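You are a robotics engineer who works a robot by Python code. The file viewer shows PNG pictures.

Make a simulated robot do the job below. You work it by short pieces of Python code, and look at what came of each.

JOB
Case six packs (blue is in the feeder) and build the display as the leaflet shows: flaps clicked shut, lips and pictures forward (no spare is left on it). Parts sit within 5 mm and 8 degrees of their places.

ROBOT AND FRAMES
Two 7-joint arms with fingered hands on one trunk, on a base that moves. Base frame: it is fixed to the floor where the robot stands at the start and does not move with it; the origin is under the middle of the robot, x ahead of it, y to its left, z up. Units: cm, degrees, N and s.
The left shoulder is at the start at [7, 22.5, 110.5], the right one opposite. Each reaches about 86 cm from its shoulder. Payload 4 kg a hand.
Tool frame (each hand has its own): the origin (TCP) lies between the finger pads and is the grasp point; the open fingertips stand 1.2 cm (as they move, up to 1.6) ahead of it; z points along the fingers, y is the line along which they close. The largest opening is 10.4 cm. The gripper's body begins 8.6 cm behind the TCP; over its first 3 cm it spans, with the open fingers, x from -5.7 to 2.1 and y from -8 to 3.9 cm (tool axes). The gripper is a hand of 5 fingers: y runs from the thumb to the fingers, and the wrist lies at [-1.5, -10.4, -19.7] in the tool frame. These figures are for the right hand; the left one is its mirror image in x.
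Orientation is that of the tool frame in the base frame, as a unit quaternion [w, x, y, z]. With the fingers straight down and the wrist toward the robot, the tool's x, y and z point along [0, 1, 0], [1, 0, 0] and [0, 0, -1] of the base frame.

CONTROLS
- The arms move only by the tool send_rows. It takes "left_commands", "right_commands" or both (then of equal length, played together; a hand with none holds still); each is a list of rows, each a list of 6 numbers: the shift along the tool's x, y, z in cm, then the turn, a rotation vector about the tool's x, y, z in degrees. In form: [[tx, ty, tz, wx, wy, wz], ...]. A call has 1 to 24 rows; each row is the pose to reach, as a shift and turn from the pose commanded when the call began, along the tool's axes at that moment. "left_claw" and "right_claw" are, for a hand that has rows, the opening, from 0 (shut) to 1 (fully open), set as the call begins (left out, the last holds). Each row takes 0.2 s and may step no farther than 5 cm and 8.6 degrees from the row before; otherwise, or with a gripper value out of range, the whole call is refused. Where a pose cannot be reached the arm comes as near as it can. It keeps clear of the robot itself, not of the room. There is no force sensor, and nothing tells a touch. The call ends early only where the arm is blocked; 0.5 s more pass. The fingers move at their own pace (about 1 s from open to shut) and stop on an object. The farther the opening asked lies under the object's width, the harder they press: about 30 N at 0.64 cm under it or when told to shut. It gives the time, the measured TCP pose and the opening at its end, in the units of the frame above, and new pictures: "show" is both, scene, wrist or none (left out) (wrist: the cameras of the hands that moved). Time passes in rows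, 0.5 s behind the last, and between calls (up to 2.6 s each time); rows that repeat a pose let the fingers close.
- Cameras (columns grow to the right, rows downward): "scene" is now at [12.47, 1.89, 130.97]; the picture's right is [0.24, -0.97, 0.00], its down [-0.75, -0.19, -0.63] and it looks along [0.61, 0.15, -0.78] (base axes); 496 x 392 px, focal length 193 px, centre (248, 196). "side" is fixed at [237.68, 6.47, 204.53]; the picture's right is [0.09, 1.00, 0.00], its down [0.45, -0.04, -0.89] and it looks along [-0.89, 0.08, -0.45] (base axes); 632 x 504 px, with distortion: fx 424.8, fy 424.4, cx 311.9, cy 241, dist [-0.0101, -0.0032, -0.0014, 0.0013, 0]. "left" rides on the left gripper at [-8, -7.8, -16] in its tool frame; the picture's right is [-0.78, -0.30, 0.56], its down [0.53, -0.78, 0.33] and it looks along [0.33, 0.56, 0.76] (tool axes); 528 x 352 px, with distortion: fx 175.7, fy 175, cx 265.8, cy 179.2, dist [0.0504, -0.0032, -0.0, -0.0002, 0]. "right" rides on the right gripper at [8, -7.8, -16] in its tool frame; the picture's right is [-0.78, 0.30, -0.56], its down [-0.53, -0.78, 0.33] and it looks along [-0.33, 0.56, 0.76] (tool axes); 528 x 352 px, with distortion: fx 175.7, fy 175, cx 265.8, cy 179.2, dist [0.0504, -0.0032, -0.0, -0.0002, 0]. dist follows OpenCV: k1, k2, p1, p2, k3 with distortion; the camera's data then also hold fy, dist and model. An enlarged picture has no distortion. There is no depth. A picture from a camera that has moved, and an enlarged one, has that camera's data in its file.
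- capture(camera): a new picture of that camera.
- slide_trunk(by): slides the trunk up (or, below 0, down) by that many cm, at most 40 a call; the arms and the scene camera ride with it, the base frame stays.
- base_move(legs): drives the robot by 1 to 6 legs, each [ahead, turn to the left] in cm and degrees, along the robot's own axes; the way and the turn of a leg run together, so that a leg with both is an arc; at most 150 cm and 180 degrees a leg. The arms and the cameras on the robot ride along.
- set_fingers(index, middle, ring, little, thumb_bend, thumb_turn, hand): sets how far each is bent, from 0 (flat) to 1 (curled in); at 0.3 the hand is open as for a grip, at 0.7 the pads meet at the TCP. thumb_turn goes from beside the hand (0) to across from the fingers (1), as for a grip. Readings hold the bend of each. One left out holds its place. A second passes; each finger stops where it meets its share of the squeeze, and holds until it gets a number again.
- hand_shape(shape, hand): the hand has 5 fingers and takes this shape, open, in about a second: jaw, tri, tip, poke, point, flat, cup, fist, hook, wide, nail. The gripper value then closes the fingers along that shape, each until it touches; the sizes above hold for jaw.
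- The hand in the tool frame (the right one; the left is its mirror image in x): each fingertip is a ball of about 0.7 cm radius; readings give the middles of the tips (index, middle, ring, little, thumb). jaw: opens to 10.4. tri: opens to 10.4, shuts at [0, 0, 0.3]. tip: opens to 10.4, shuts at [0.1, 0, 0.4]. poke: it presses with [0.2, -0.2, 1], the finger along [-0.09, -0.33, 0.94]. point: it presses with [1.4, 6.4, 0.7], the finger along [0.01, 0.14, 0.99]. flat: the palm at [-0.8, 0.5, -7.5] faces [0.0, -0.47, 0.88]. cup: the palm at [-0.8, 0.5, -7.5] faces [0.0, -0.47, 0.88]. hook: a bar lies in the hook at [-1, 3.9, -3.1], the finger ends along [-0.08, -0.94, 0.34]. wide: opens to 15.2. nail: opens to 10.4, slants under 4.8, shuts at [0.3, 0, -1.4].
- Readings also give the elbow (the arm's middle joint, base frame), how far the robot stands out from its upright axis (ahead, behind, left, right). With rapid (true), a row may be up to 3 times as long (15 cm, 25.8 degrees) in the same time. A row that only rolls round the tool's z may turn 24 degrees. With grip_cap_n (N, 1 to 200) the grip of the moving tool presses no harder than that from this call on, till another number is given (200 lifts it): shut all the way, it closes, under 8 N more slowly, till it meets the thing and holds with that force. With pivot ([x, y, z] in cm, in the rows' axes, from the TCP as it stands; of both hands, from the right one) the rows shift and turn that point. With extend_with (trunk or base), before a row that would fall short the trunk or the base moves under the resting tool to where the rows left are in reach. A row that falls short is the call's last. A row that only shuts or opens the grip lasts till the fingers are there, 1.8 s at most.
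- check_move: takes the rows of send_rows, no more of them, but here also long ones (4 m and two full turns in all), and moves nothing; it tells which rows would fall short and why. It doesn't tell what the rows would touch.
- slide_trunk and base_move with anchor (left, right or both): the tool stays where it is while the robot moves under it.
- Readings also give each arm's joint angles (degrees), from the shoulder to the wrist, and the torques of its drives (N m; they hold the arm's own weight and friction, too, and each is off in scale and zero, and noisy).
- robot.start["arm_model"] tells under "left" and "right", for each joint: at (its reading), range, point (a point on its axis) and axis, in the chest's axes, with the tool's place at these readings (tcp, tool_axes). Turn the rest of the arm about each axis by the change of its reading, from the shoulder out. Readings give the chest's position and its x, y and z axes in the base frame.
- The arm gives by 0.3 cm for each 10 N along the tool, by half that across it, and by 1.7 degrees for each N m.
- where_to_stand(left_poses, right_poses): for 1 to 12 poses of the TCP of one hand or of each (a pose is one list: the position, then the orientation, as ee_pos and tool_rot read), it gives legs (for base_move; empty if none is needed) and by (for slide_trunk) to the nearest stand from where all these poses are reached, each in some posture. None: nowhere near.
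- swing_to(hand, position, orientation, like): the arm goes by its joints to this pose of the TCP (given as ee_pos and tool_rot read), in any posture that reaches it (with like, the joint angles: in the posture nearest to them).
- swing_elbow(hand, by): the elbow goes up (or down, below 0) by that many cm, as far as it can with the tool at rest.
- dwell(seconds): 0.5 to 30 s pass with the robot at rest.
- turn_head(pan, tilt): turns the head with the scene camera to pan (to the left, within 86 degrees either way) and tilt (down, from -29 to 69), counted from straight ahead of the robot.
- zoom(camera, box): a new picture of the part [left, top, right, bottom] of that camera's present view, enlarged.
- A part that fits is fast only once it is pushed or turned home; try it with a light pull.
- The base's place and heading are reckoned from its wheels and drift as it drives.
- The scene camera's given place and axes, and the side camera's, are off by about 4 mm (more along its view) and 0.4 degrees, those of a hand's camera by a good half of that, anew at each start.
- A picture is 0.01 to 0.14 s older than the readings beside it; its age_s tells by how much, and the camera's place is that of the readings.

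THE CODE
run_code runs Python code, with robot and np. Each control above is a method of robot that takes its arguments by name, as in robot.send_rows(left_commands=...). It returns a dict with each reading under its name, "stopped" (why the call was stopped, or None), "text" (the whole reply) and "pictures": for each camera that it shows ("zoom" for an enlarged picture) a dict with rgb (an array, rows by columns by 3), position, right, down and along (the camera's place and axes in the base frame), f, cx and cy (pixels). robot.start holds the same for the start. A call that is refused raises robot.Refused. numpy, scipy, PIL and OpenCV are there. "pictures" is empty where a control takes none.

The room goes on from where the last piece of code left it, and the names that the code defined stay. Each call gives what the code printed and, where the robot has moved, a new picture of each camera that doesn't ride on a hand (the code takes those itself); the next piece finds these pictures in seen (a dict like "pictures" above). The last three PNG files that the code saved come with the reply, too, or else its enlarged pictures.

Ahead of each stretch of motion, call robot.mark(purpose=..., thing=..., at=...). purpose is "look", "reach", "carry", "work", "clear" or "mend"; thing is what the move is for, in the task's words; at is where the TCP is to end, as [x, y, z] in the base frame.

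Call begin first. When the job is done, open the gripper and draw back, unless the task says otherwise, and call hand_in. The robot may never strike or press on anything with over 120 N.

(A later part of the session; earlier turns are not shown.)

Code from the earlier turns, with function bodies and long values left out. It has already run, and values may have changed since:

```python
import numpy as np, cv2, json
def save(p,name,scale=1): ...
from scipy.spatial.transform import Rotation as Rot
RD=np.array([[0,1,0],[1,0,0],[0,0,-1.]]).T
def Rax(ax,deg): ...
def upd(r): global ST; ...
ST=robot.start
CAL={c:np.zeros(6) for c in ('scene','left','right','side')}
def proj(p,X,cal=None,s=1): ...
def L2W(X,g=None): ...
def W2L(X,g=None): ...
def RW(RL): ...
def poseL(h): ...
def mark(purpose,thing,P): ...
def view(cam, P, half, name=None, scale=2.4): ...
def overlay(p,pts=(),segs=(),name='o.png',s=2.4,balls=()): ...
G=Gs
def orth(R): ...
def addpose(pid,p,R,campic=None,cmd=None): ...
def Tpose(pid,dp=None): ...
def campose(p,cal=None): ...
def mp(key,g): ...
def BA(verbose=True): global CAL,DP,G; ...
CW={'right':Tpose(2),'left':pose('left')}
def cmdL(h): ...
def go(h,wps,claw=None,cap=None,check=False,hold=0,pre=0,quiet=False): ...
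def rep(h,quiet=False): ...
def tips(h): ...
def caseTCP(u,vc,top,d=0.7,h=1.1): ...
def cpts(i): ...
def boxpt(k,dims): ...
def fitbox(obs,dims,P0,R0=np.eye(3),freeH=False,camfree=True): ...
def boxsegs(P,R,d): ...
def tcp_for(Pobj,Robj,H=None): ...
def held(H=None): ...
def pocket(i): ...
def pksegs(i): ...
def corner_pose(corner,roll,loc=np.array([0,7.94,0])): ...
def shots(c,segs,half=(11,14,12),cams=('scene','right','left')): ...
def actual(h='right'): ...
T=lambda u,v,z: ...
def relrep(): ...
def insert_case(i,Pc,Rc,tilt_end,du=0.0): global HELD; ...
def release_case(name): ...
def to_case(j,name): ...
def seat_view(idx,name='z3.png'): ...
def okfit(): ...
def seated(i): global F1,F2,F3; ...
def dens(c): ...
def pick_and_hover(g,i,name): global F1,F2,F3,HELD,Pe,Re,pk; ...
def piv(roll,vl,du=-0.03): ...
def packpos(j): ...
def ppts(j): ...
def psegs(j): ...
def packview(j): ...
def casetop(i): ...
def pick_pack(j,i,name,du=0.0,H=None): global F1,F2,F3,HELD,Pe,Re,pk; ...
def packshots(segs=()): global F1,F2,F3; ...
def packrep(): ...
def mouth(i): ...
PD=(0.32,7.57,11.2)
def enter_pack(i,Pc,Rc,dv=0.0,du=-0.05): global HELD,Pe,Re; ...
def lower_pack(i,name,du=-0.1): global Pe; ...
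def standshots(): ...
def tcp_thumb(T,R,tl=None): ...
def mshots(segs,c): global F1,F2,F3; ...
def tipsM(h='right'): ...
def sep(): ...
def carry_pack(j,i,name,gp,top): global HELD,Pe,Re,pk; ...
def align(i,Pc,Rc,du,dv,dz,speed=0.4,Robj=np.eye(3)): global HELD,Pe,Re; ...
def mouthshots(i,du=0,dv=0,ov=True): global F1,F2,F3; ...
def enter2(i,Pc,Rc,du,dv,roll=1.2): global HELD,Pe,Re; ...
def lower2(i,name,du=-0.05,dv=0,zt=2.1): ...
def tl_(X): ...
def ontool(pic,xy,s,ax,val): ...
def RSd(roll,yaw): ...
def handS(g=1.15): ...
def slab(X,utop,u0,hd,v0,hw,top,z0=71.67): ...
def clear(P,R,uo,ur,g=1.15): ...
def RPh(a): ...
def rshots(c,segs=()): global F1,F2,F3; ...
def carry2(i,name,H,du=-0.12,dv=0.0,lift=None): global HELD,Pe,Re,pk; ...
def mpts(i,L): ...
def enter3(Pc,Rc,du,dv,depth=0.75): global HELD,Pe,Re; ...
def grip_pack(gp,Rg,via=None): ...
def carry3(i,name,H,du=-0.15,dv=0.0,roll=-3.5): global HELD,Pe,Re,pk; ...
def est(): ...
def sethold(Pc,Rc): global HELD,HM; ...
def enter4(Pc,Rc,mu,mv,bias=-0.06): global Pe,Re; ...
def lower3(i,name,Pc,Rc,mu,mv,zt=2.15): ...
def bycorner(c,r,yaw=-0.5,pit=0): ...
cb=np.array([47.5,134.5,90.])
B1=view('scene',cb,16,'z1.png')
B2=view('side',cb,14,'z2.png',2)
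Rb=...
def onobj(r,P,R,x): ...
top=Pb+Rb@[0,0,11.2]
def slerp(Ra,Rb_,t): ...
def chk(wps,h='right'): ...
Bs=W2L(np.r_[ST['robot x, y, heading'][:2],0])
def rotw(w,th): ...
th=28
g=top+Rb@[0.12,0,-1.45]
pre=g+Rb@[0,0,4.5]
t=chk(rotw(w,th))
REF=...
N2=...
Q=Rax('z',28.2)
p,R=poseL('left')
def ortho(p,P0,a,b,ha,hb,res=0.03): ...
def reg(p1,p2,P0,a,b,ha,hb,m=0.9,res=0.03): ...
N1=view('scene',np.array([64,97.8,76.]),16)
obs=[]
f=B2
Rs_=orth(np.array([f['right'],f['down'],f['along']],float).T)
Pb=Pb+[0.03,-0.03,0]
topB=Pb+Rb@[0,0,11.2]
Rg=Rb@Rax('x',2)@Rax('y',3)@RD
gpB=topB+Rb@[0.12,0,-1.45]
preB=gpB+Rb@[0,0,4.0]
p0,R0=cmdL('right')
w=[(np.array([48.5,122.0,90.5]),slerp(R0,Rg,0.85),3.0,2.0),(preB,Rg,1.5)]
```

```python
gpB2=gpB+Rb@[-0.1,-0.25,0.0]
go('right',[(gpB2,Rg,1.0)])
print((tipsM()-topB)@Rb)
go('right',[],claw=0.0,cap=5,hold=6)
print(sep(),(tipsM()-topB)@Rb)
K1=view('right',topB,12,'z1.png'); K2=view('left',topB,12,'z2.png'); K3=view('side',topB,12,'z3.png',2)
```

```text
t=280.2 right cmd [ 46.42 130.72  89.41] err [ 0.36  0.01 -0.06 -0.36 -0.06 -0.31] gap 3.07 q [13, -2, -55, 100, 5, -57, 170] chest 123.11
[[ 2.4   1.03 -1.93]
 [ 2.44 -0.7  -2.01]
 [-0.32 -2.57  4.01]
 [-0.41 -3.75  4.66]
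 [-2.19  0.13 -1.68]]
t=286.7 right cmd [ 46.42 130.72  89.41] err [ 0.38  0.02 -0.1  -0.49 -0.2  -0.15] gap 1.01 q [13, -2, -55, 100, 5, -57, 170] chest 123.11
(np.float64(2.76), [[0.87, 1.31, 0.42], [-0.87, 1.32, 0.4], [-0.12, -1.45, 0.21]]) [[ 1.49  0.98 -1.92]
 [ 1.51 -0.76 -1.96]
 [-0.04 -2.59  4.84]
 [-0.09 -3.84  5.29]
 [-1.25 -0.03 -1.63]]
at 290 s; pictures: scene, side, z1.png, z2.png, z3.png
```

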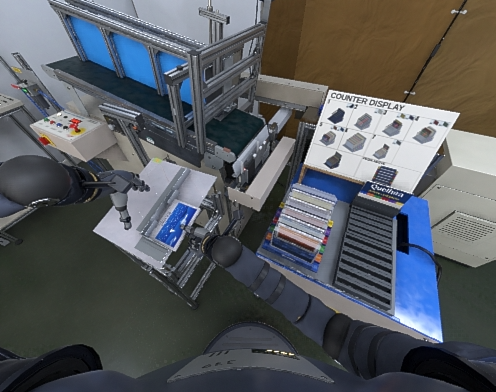

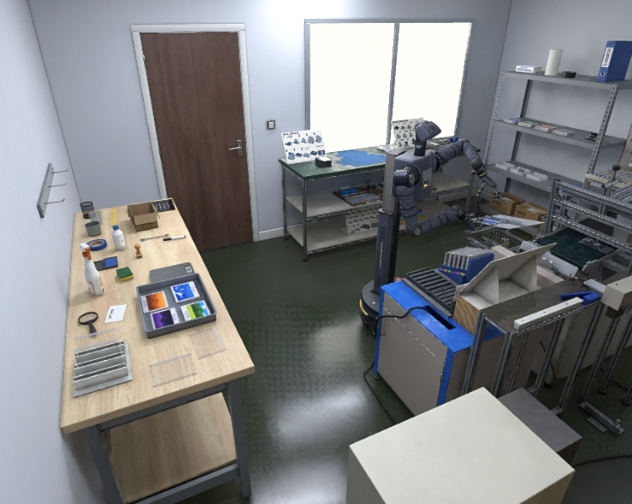

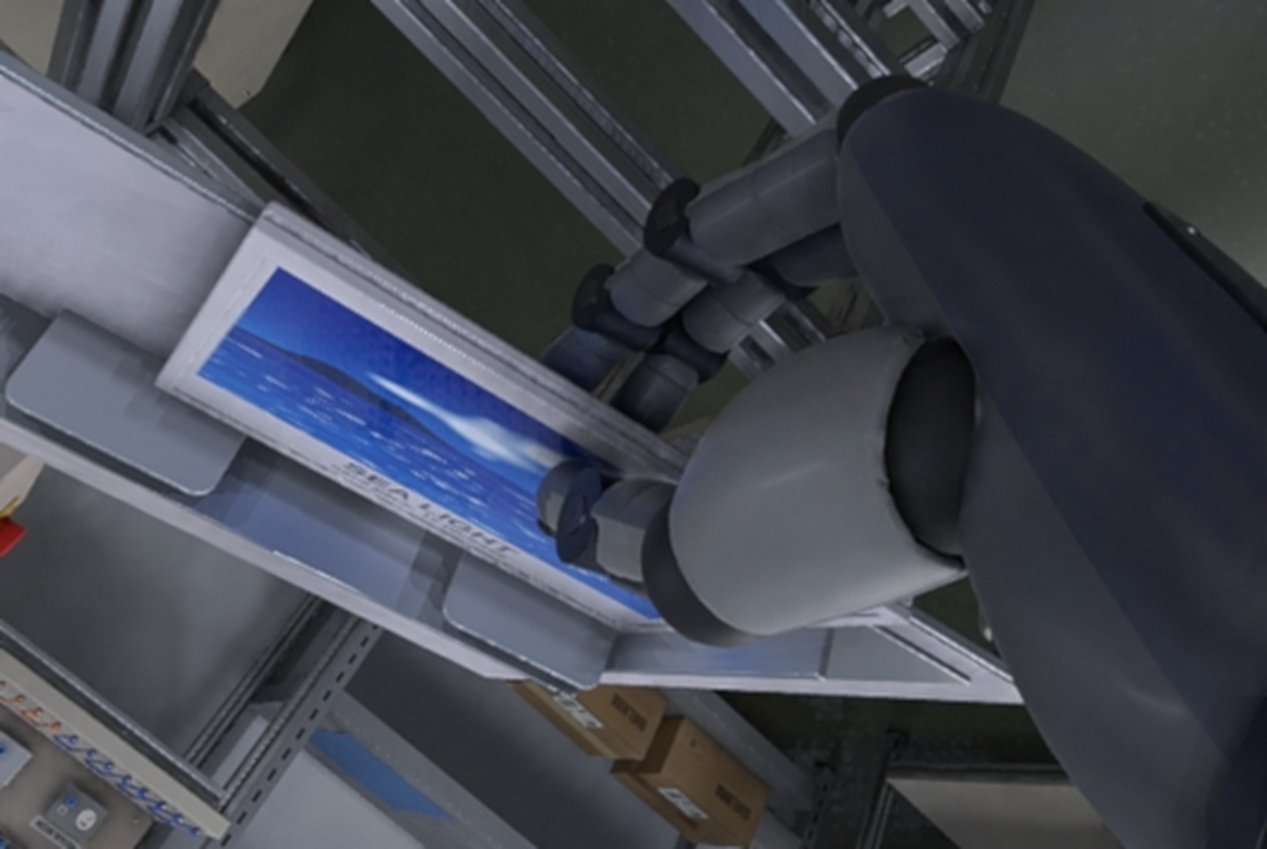

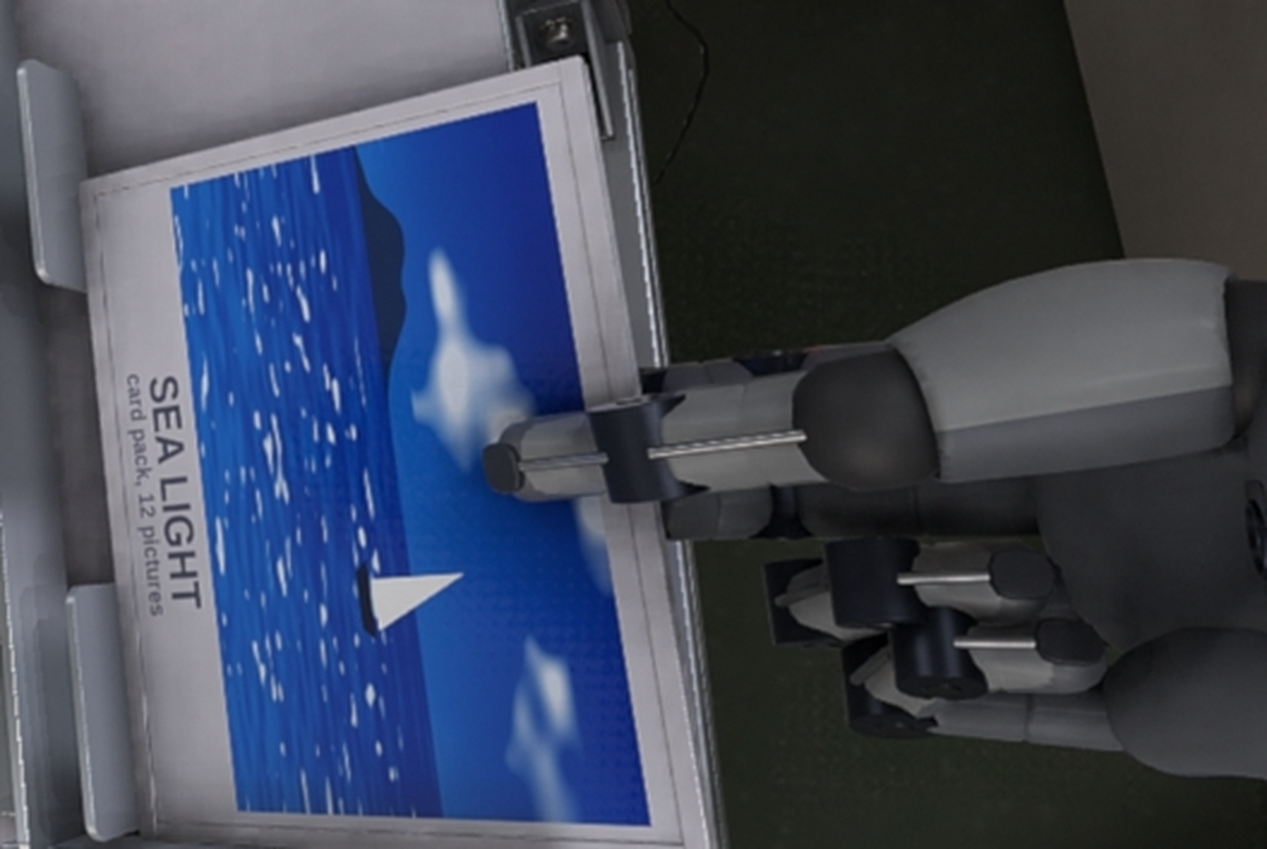

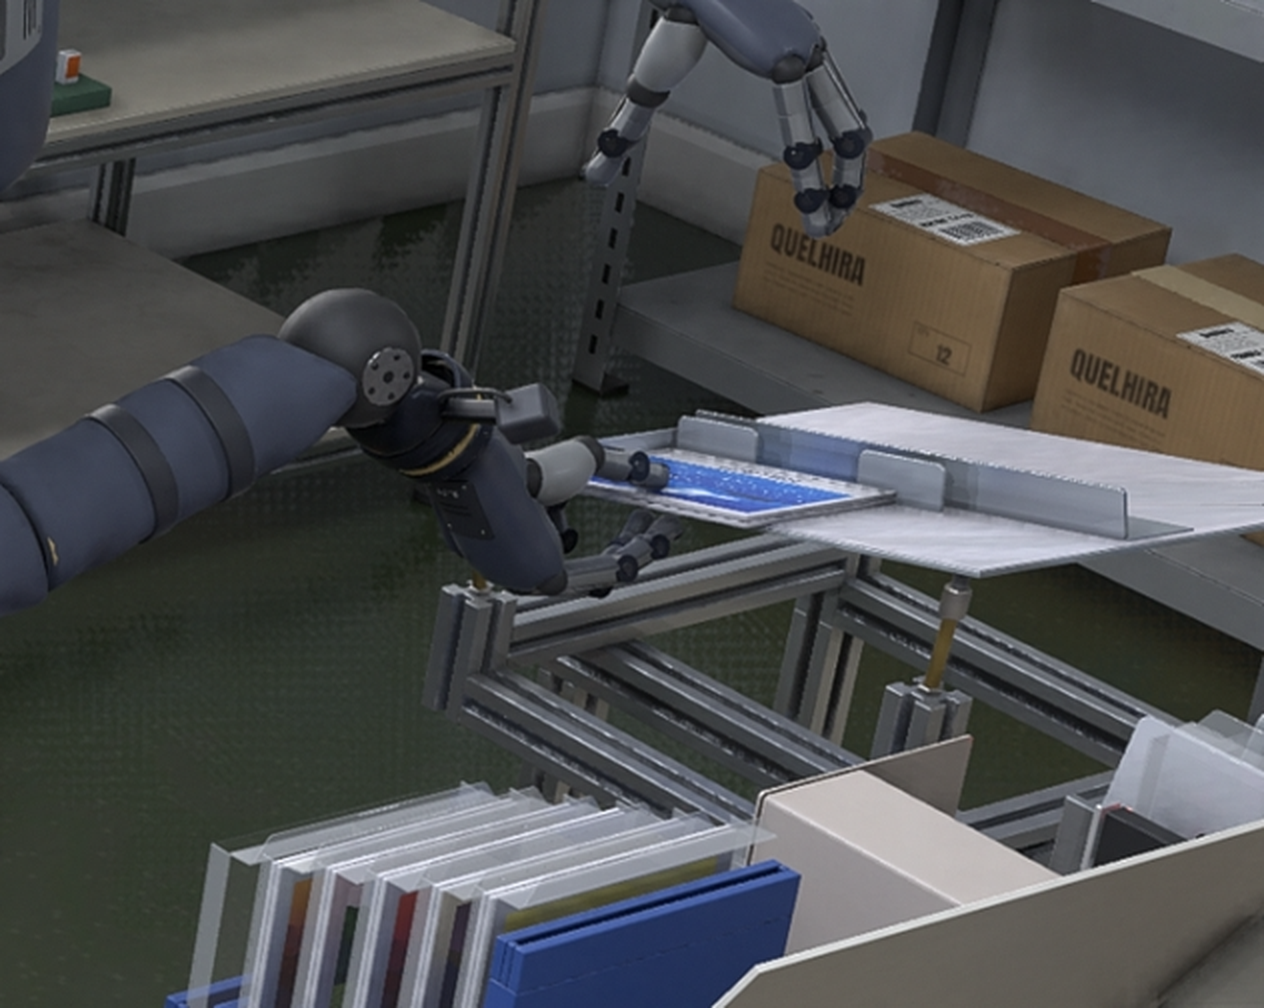

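```python
r=robot.capture(camera='right'); print([k for k in r.keys()]); print(r['text'][:600])
r=robot.check_move(right_commands=[[0,0,-0.5,0,0,0]]); print([k for k in r.keys()]); print(r['text'][:900])
K4=view('side',topB+[0,1.5,0],4,'z1.png',2); K5=view('scene',topB,6,'z2.png',2)
print({k:ST[k] for k in ST if k.startswith('right') })
```

```text
['stopped', 'text', 'taken', 'pictures']
taken
['stopped', 'text', 'every row is in reach', 'right fingertips at the last pose, as now bent (base frame)', 'pictures']
every row is in reach
right fingertips at the last pose, as now bent (base frame): [[0.4, 139.1, 88.2], [-1.1, 138.5, 87.8], [-0.8, 131.5, 89.3], [-1.8, 130.6, 89.2], [-0.9, 138.6, 90.6]]
{'right_ee_pos': [-0.43, 138.86, 89.31], 'right_tool_rot': [0.694, -0.691, -0.199, 0.033], 'right_finger_gap': 1.01, 'right_shape': 'tri', 'right_bend': [0.65, 0.65, 1.0, 1.0, 0.66, 1.0], 'right_fingertips': [[0.87, 1.31, 0.42], [-0.87, 1.32, 0.4], [-2.45, -0.53, -6.39], [-3.69, -0.61, -6.88], [-0.12, -1.45, 0.21]], 'right_joint angles': [13.4, -1.8, -55.4, 100.3, 4.9, -57.2, 169.9], 'right_joint torques': [7.67, -6.71, 0.99, 7.93, -0.22, 1.21, -0.04], 'right_elbow': [9.42, 90.44, 91.73], "right joints allow a turn about the tool's z of": [50.0, -70.0]}
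at 295 s; pictures: scene, side, z1.png, z2.png
```

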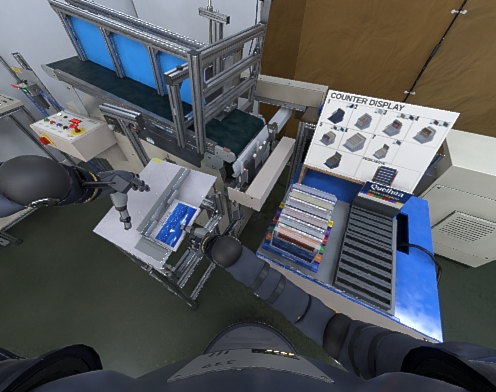

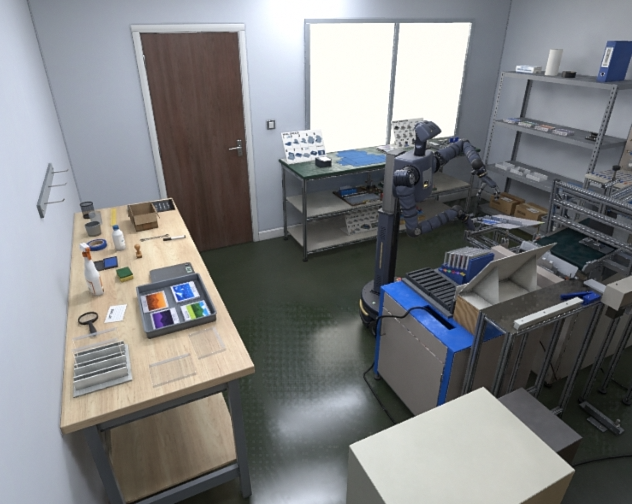

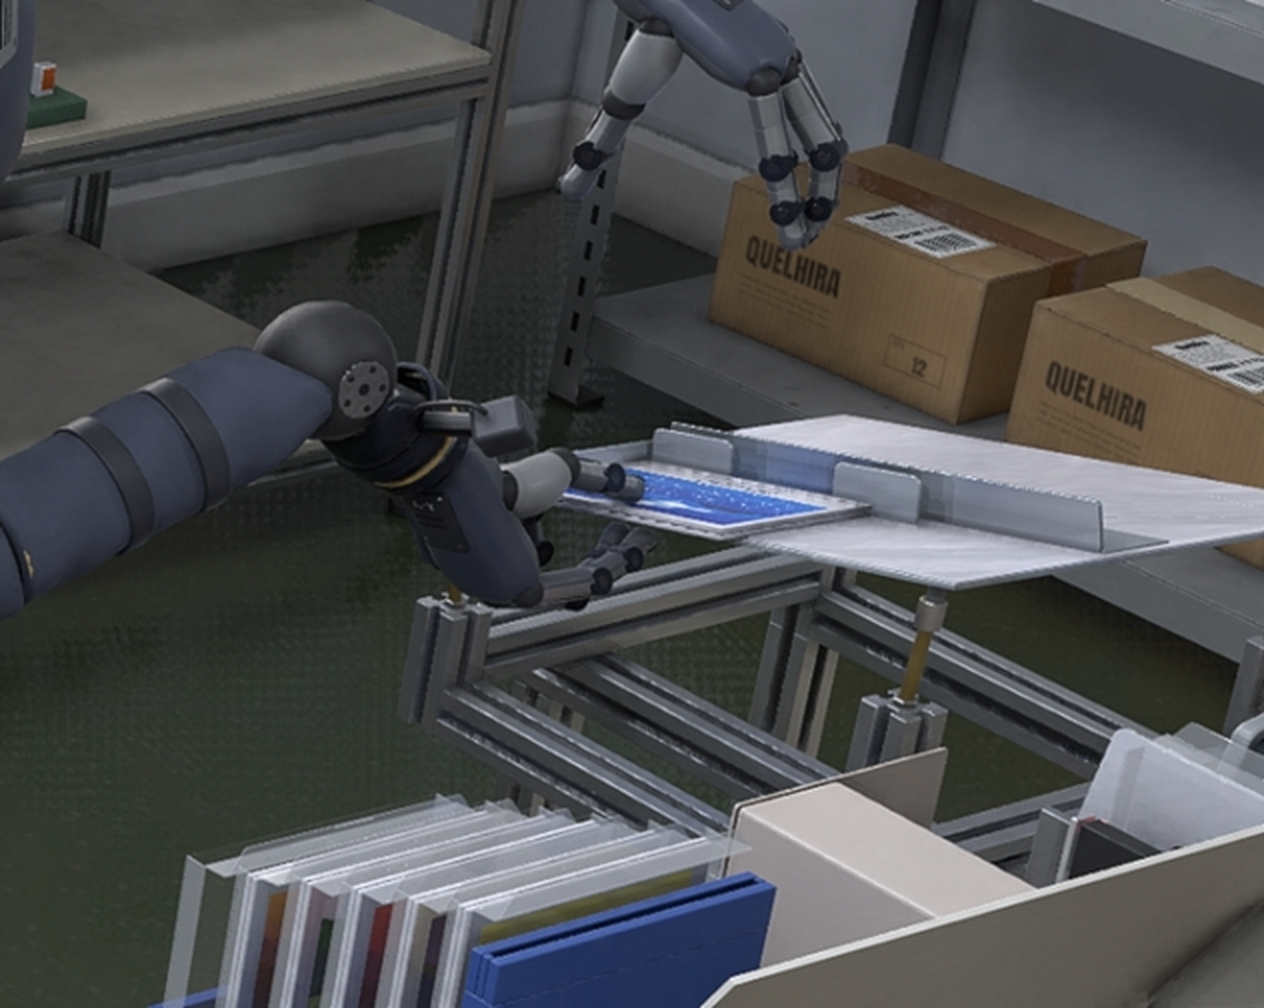

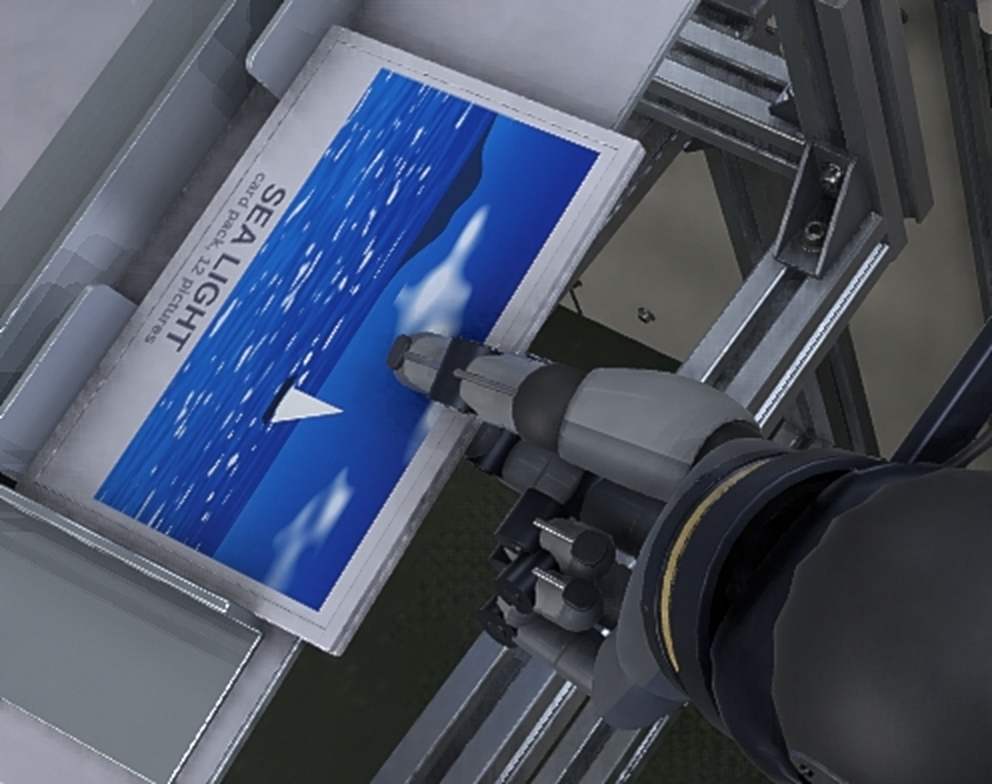

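```python
mark('carry','blue pack',gpB2+Rb@[0,0,2.5])
go('right',[(gpB2+Rb@[-0.12,0,2.5],Rg,0.35)],cap=6)
print(sep(),(tipsM()-topB)@Rb)
K1=view('right',topB,12,'z1.png'); K2=view('left',topB,12,'z2.png'); K3=view('side',topB,12,'z3.png',2)
```

```text
t=297.7 right cmd [ 46.41 128.24  89.74] err [ 0.36 -0.03 -0.3  -0.45  0.04 -0.07] gap 0.59 q [9, 0, -52, 105, 5, -59, 166] chest 123.18
(np.float64(1.81), [[0.79, 0.75, 0.44], [-0.93, 0.85, 0.31], [0.0, -1.01, 0.23]]) [[ 1.01  0.83  0.61]
 [ 1.11 -0.89  0.68]
 [ 0.04 -2.67  7.47]
 [-0.09 -3.9   7.95]
 [-0.74  0.03  0.87]]
at 298 s; pictures: scene, side, z1.png, z2.png, z3.png
```

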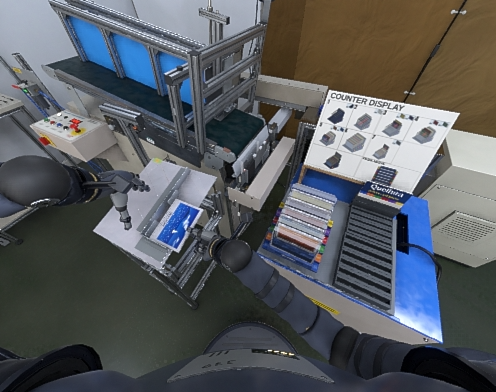

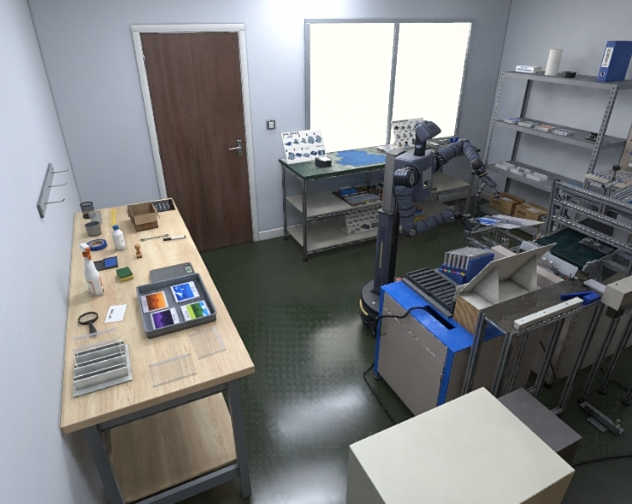

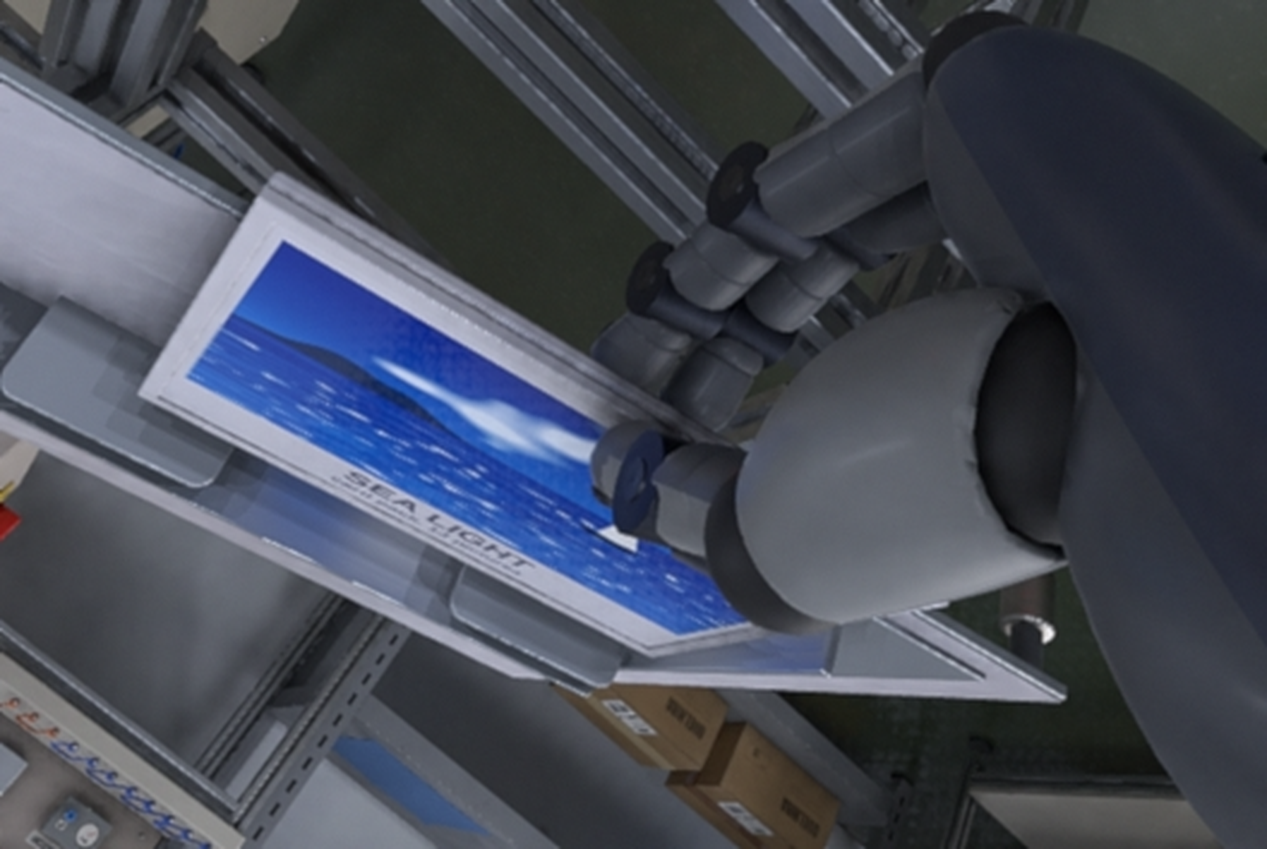

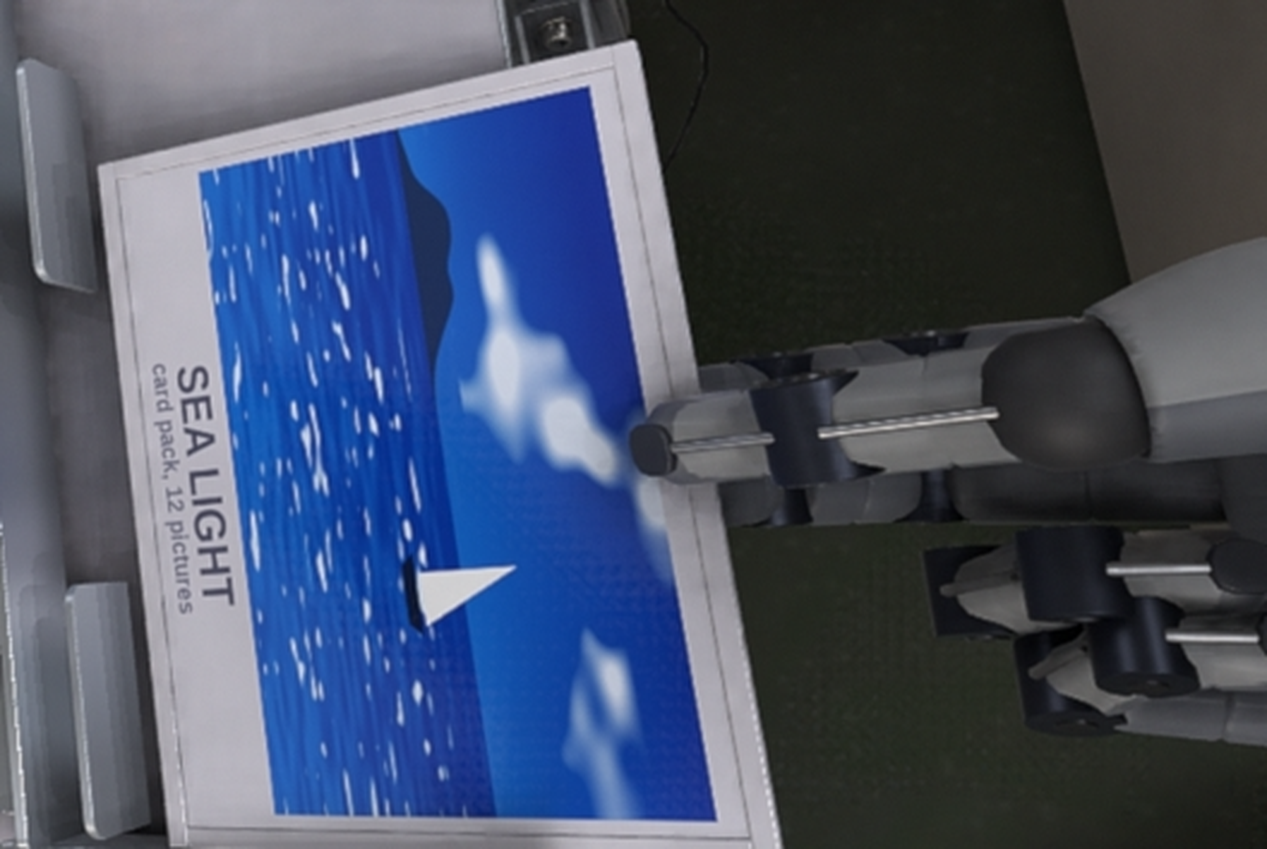

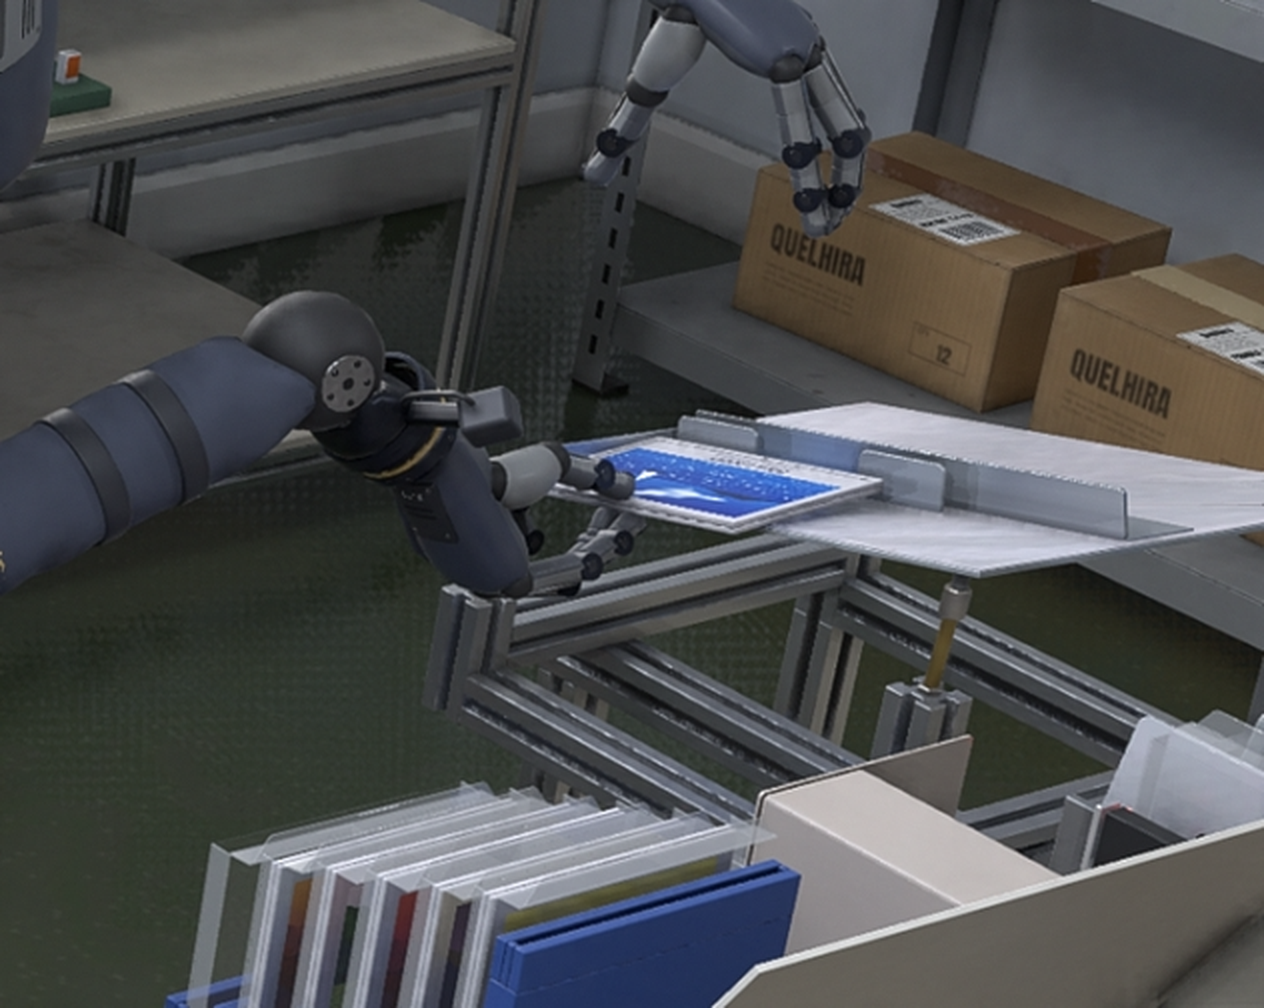

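```python
K4=view('scene',topB+[0,4,0],12,'z1.png',2.4)
Pc,Rc=fitbox([(K1,2.4,{'tBL':(278,173),'tFL':(256,204),'bFL':(139,396),'bFR':(648,658)}),(K2,2.4,{'tFL':(636,41),'bFL':(98,164)}),(K3,2,{'tFL':(735,523),'bFL':(881,478),'bFR':(657,437)})],PD,Pb,Rb)
print('top edge in old frame',(Pc+Rc@[0,0,11.2]-topB)@Rb,'bottom',(Pc-Pb)@Rb,'rot',np.degrees(Rot.from_matrix(Rb.T@Rc).as_rotvec()))
print((tipsM()-(Pc+Rc@[0,0,11.2]))@Rc)
overlay(K4,segs=boxsegs(Pc,Rc,PD),name='z1.png')
```

```text
bottom [ 46.21 139.59  89.49] rot [ 74.19  61.24 -57.96] H 11.2 sd [  0.03   0.03   0.05   0.29   0.26   0.19 100.  ] res [0, 0, 1, 0, -1, 0, 0, 0, -1, -1, 0, 0, -3, 0, 0, 0, 0, 0]
top edge in old frame [ 0.3  -0.16  0.86] bottom [-0.83 -0.22  0.91] rot [-0.33  5.78 -0.07]
[[ 0.72  0.99 -0.17]
 [ 0.82 -0.73 -0.1 ]
 [-0.92 -2.55  6.54]
 [-1.09 -3.78  7.  ]
 [-1.04  0.19 -0.09]]
at 298 s; pictures: z1.png
```

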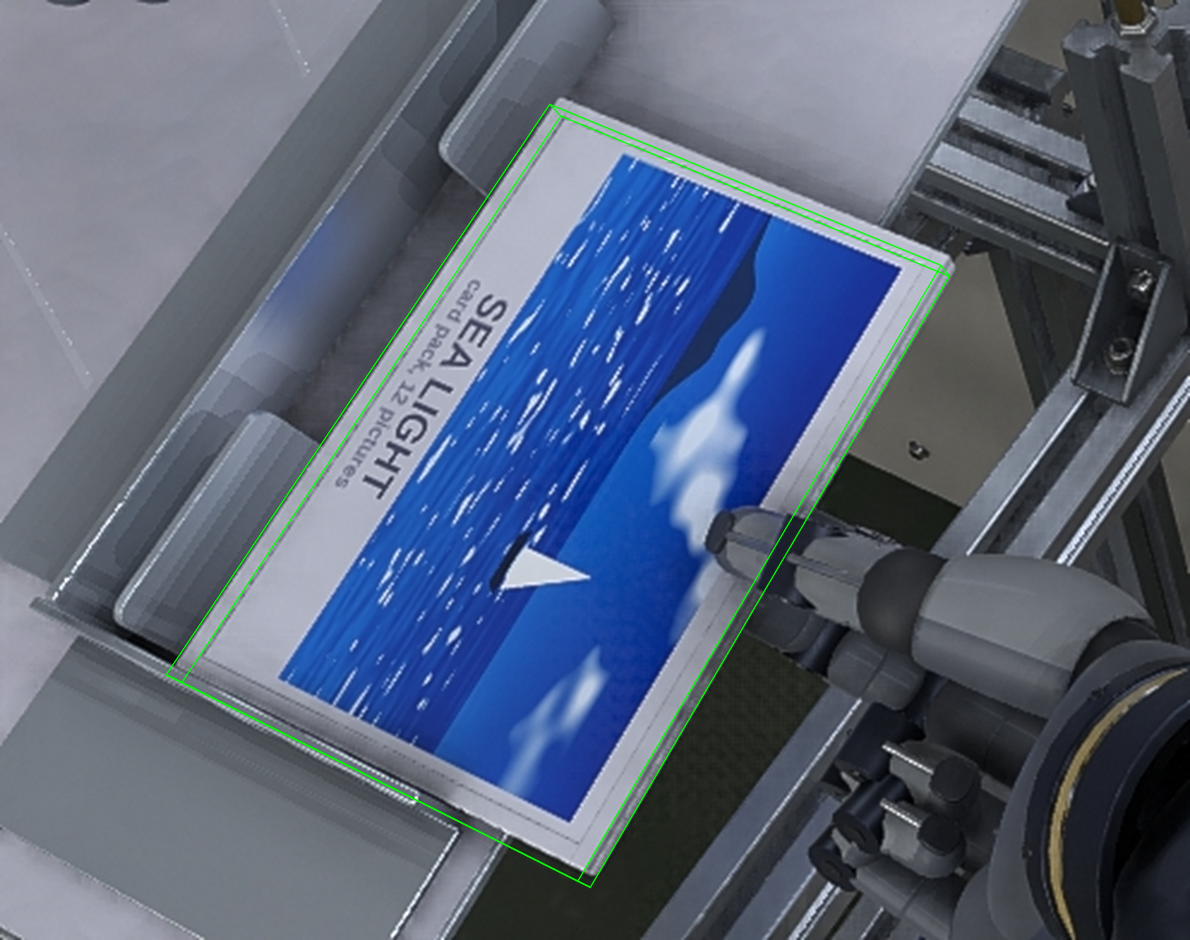

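```python
go('right',[(gpB2+Rb@[-0.3,0,3.5],Rg,0.35)])
print(sep())
go('right',[],claw=0.23,hold=0)
print(sep(),(tipsM()-topB)@Rb)
K1=view('right',topB,12,'z1.png'); K2=view('left',topB+[0,3,0],13,'z2.png'); K4=view('scene',topB+[0,4,0],12,'z3.png',2.4)
for y,z in ((-3,5),(2,2),(4,4)):
    P0=Pb+Rb@[-0.32,y,z]; d,c,_,_=reg(N2,K4,P0,Rb[:,1],Rb[:,2],1.8,1.8,m=3); print('shift',d@Rb,round(float(c),2))
```

```text
t=298.6 right cmd [ 46.38 127.26  90.  ] err [ 0.32 -0.07 -0.16 -0.54 -0.02 -0.17] gap 0.56 q [8, 1, -52, 108, 5, -60, 166] chest 123.18
(np.float64(1.81), [[0.79, 0.75, 0.44], [-0.93, 0.85, 0.31], [0.0, -1.01, 0.23]])
t=300.1 right cmd [ 46.38 127.26  90.  ] err [ 0.32 -0.03 -0.13 -0.38 -0.13 -0.23] gap 2.52 q [8, 1, -52, 108, 5, -60, 166] chest 123.18
(np.float64(3.79), [[0.81, 1.94, 0.42], [-0.83, 1.88, 0.28], [0.04, -1.88, 0.34]]) [[ 1.84  0.87  1.6 ]
 [ 1.79 -0.78  1.68]
 [-0.56 -2.7   7.57]
 [-0.76 -3.81  8.34]
 [-1.97  0.08  1.82]]
shift [0.   0.   1.95] 0.98
shift [0.   0.   1.95] 0.99
shift [0.   0.   1.95] 0.96
at 300 s; pictures: scene, side, z1.png, z2.png, z3.png
```

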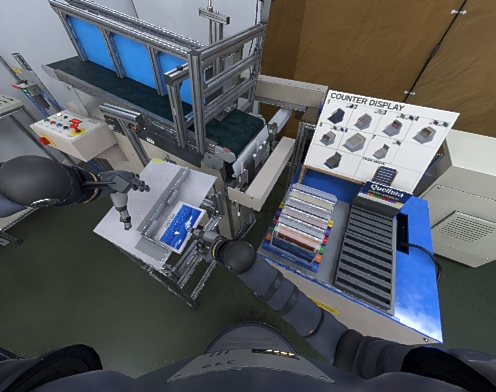

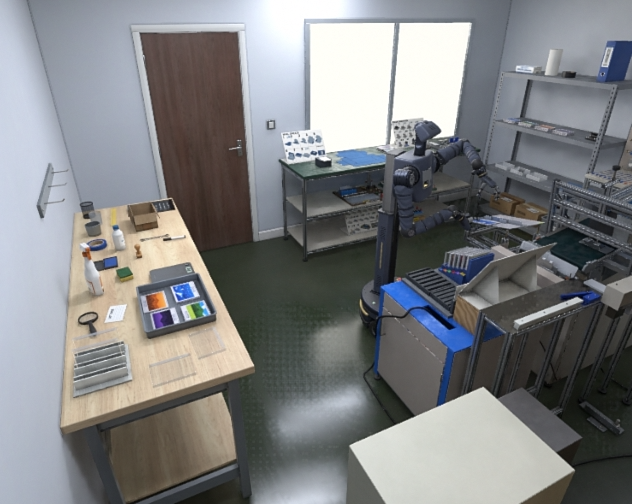

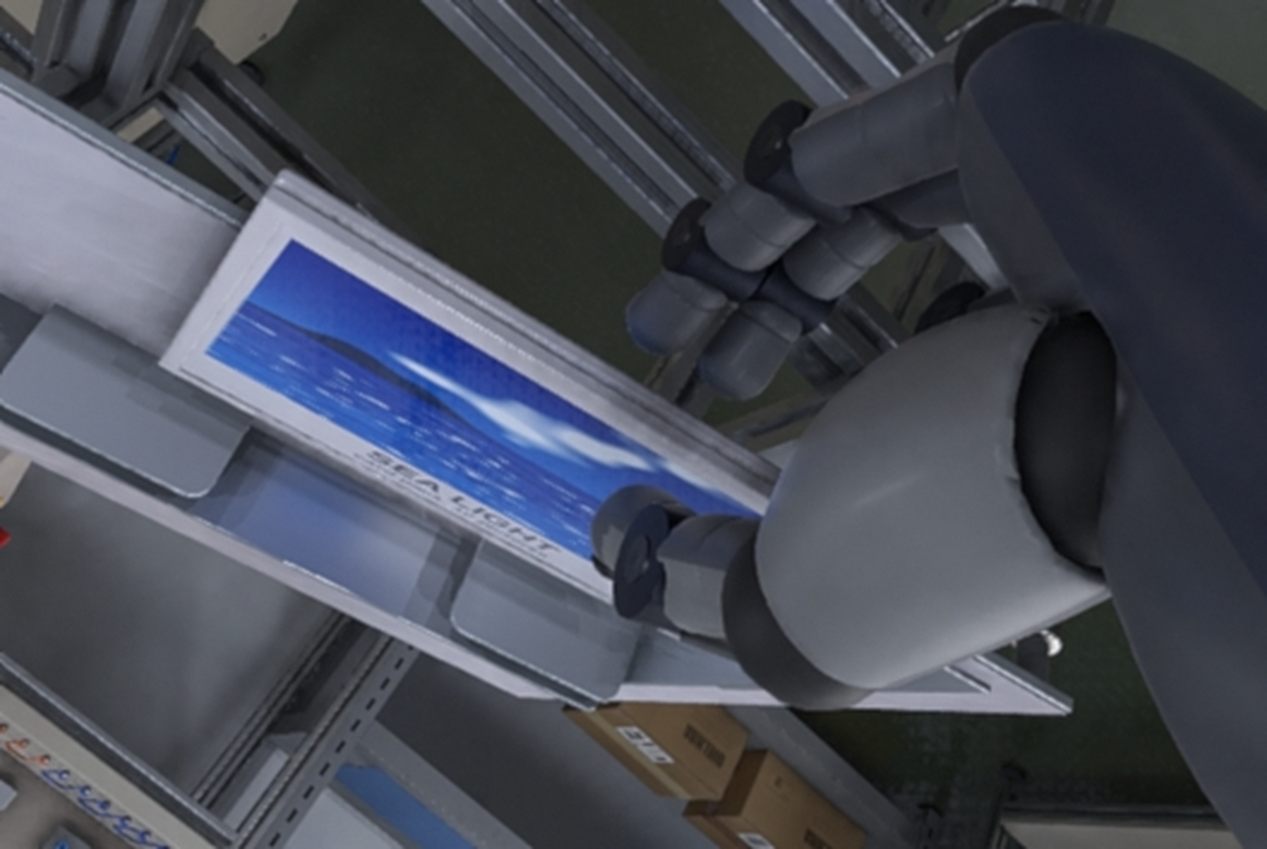

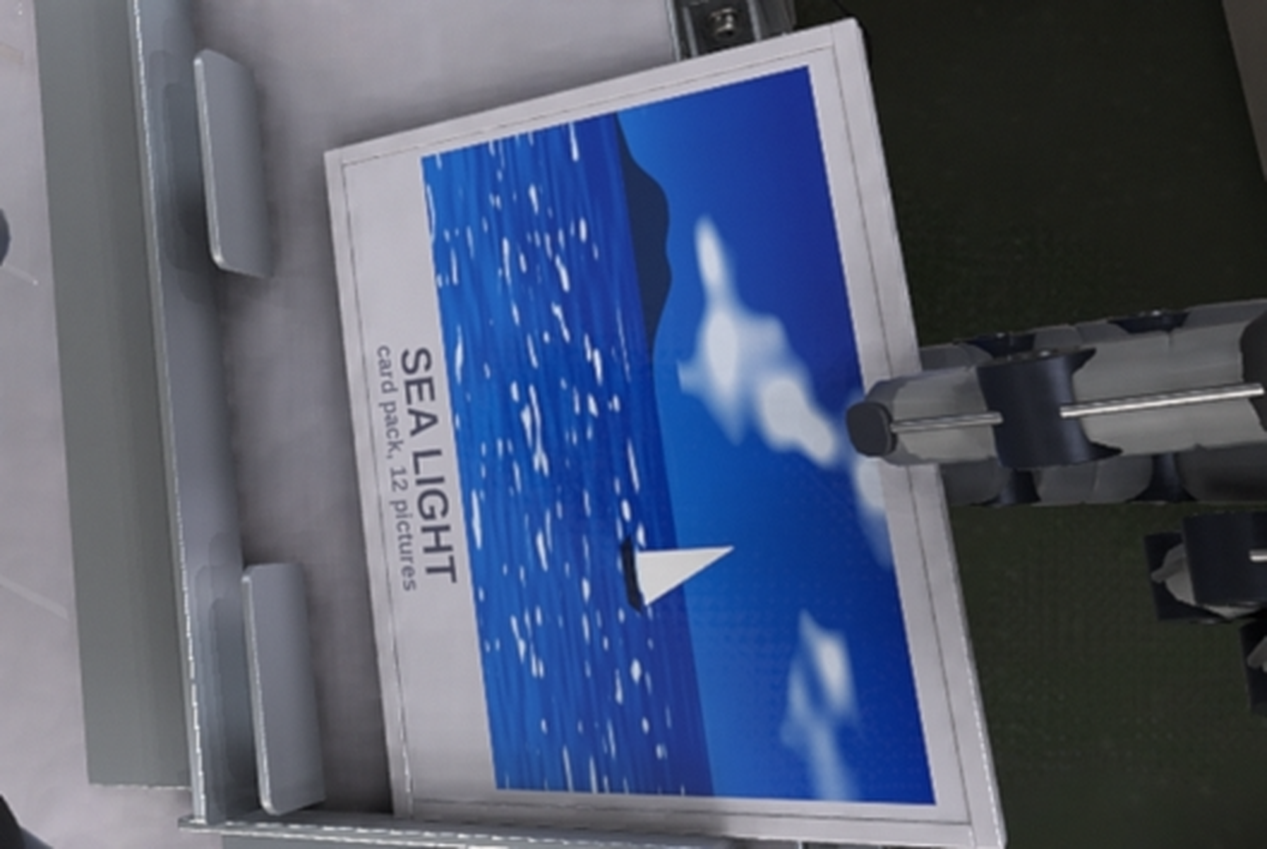

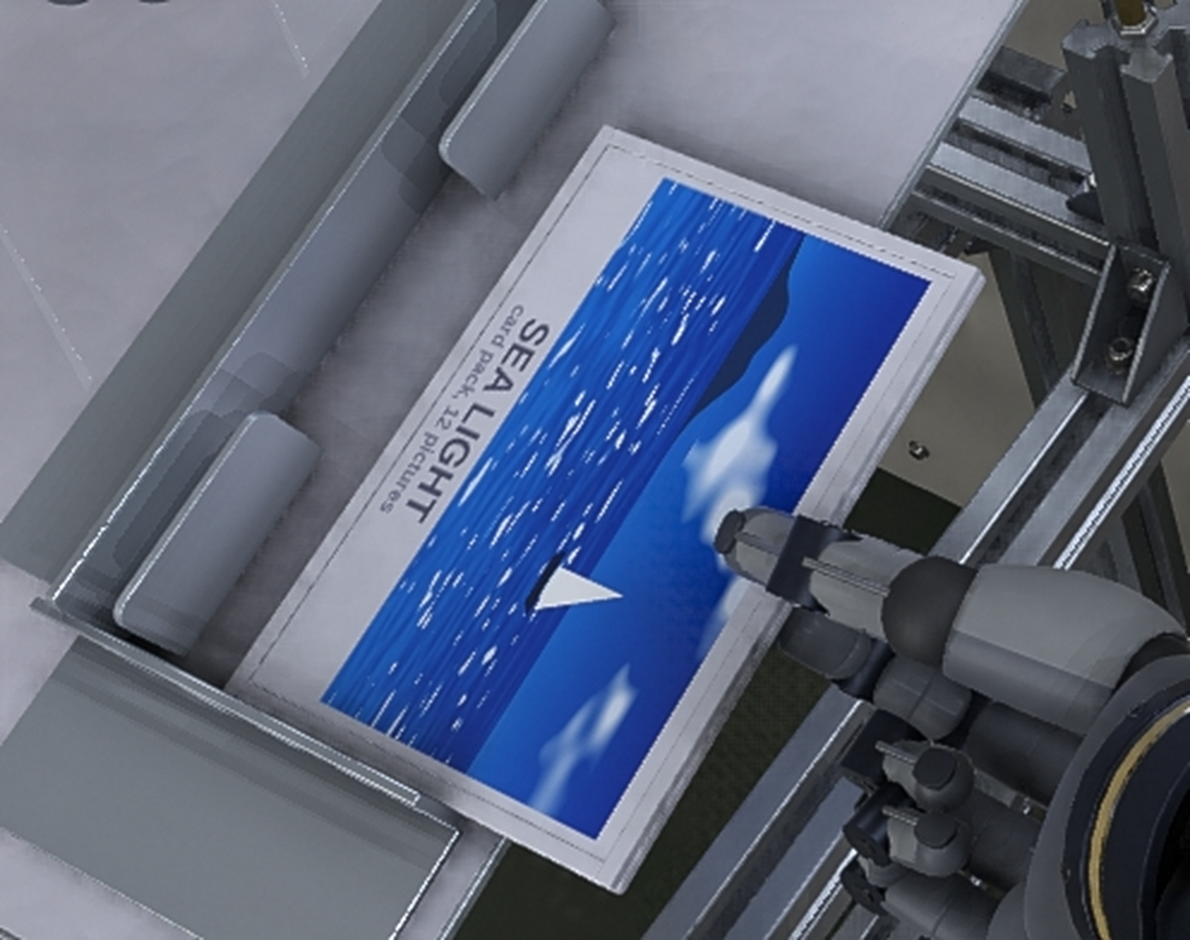

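```python
g3=gpB2+Rb@[-0.22,0,2.05]
mark('reach','blue pack',g3)
go('right',[(g3,Rg,0.6)],quiet=True)
go('right',[],claw=0.0,cap=14,hold=1)
print(sep(),(tipsM()-topB)@Rb)
K1=view('right',topB,12,'z1.png'); K3=view('side',topB,12,'z2.png',2); K4=view('scene',topB+[0,4,0],12,'z3.png',2.4)
```

```text
t=302.8 right cmd [ 46.39 128.69  89.8 ] err [ 0.23  0.14 -0.13 -0.46 -0.05 -0.15] gap 0.3 q [9, -1, -52, 105, 5, -59, 165] chest 123.18
(np.float64(1.64), [[0.92, 0.58, 0.39], [-0.9, 0.5, 0.32], [0.01, -1.1, 0.19]]) [[ 0.53  0.88  0.07]
 [ 0.45 -0.94  0.07]
 [-0.49 -2.76  6.32]
 [-0.52 -3.88  6.9 ]
 [-1.14 -0.04  0.31]]
at 303 s; pictures: scene, side, z1.png, z2.png, z3.png
```

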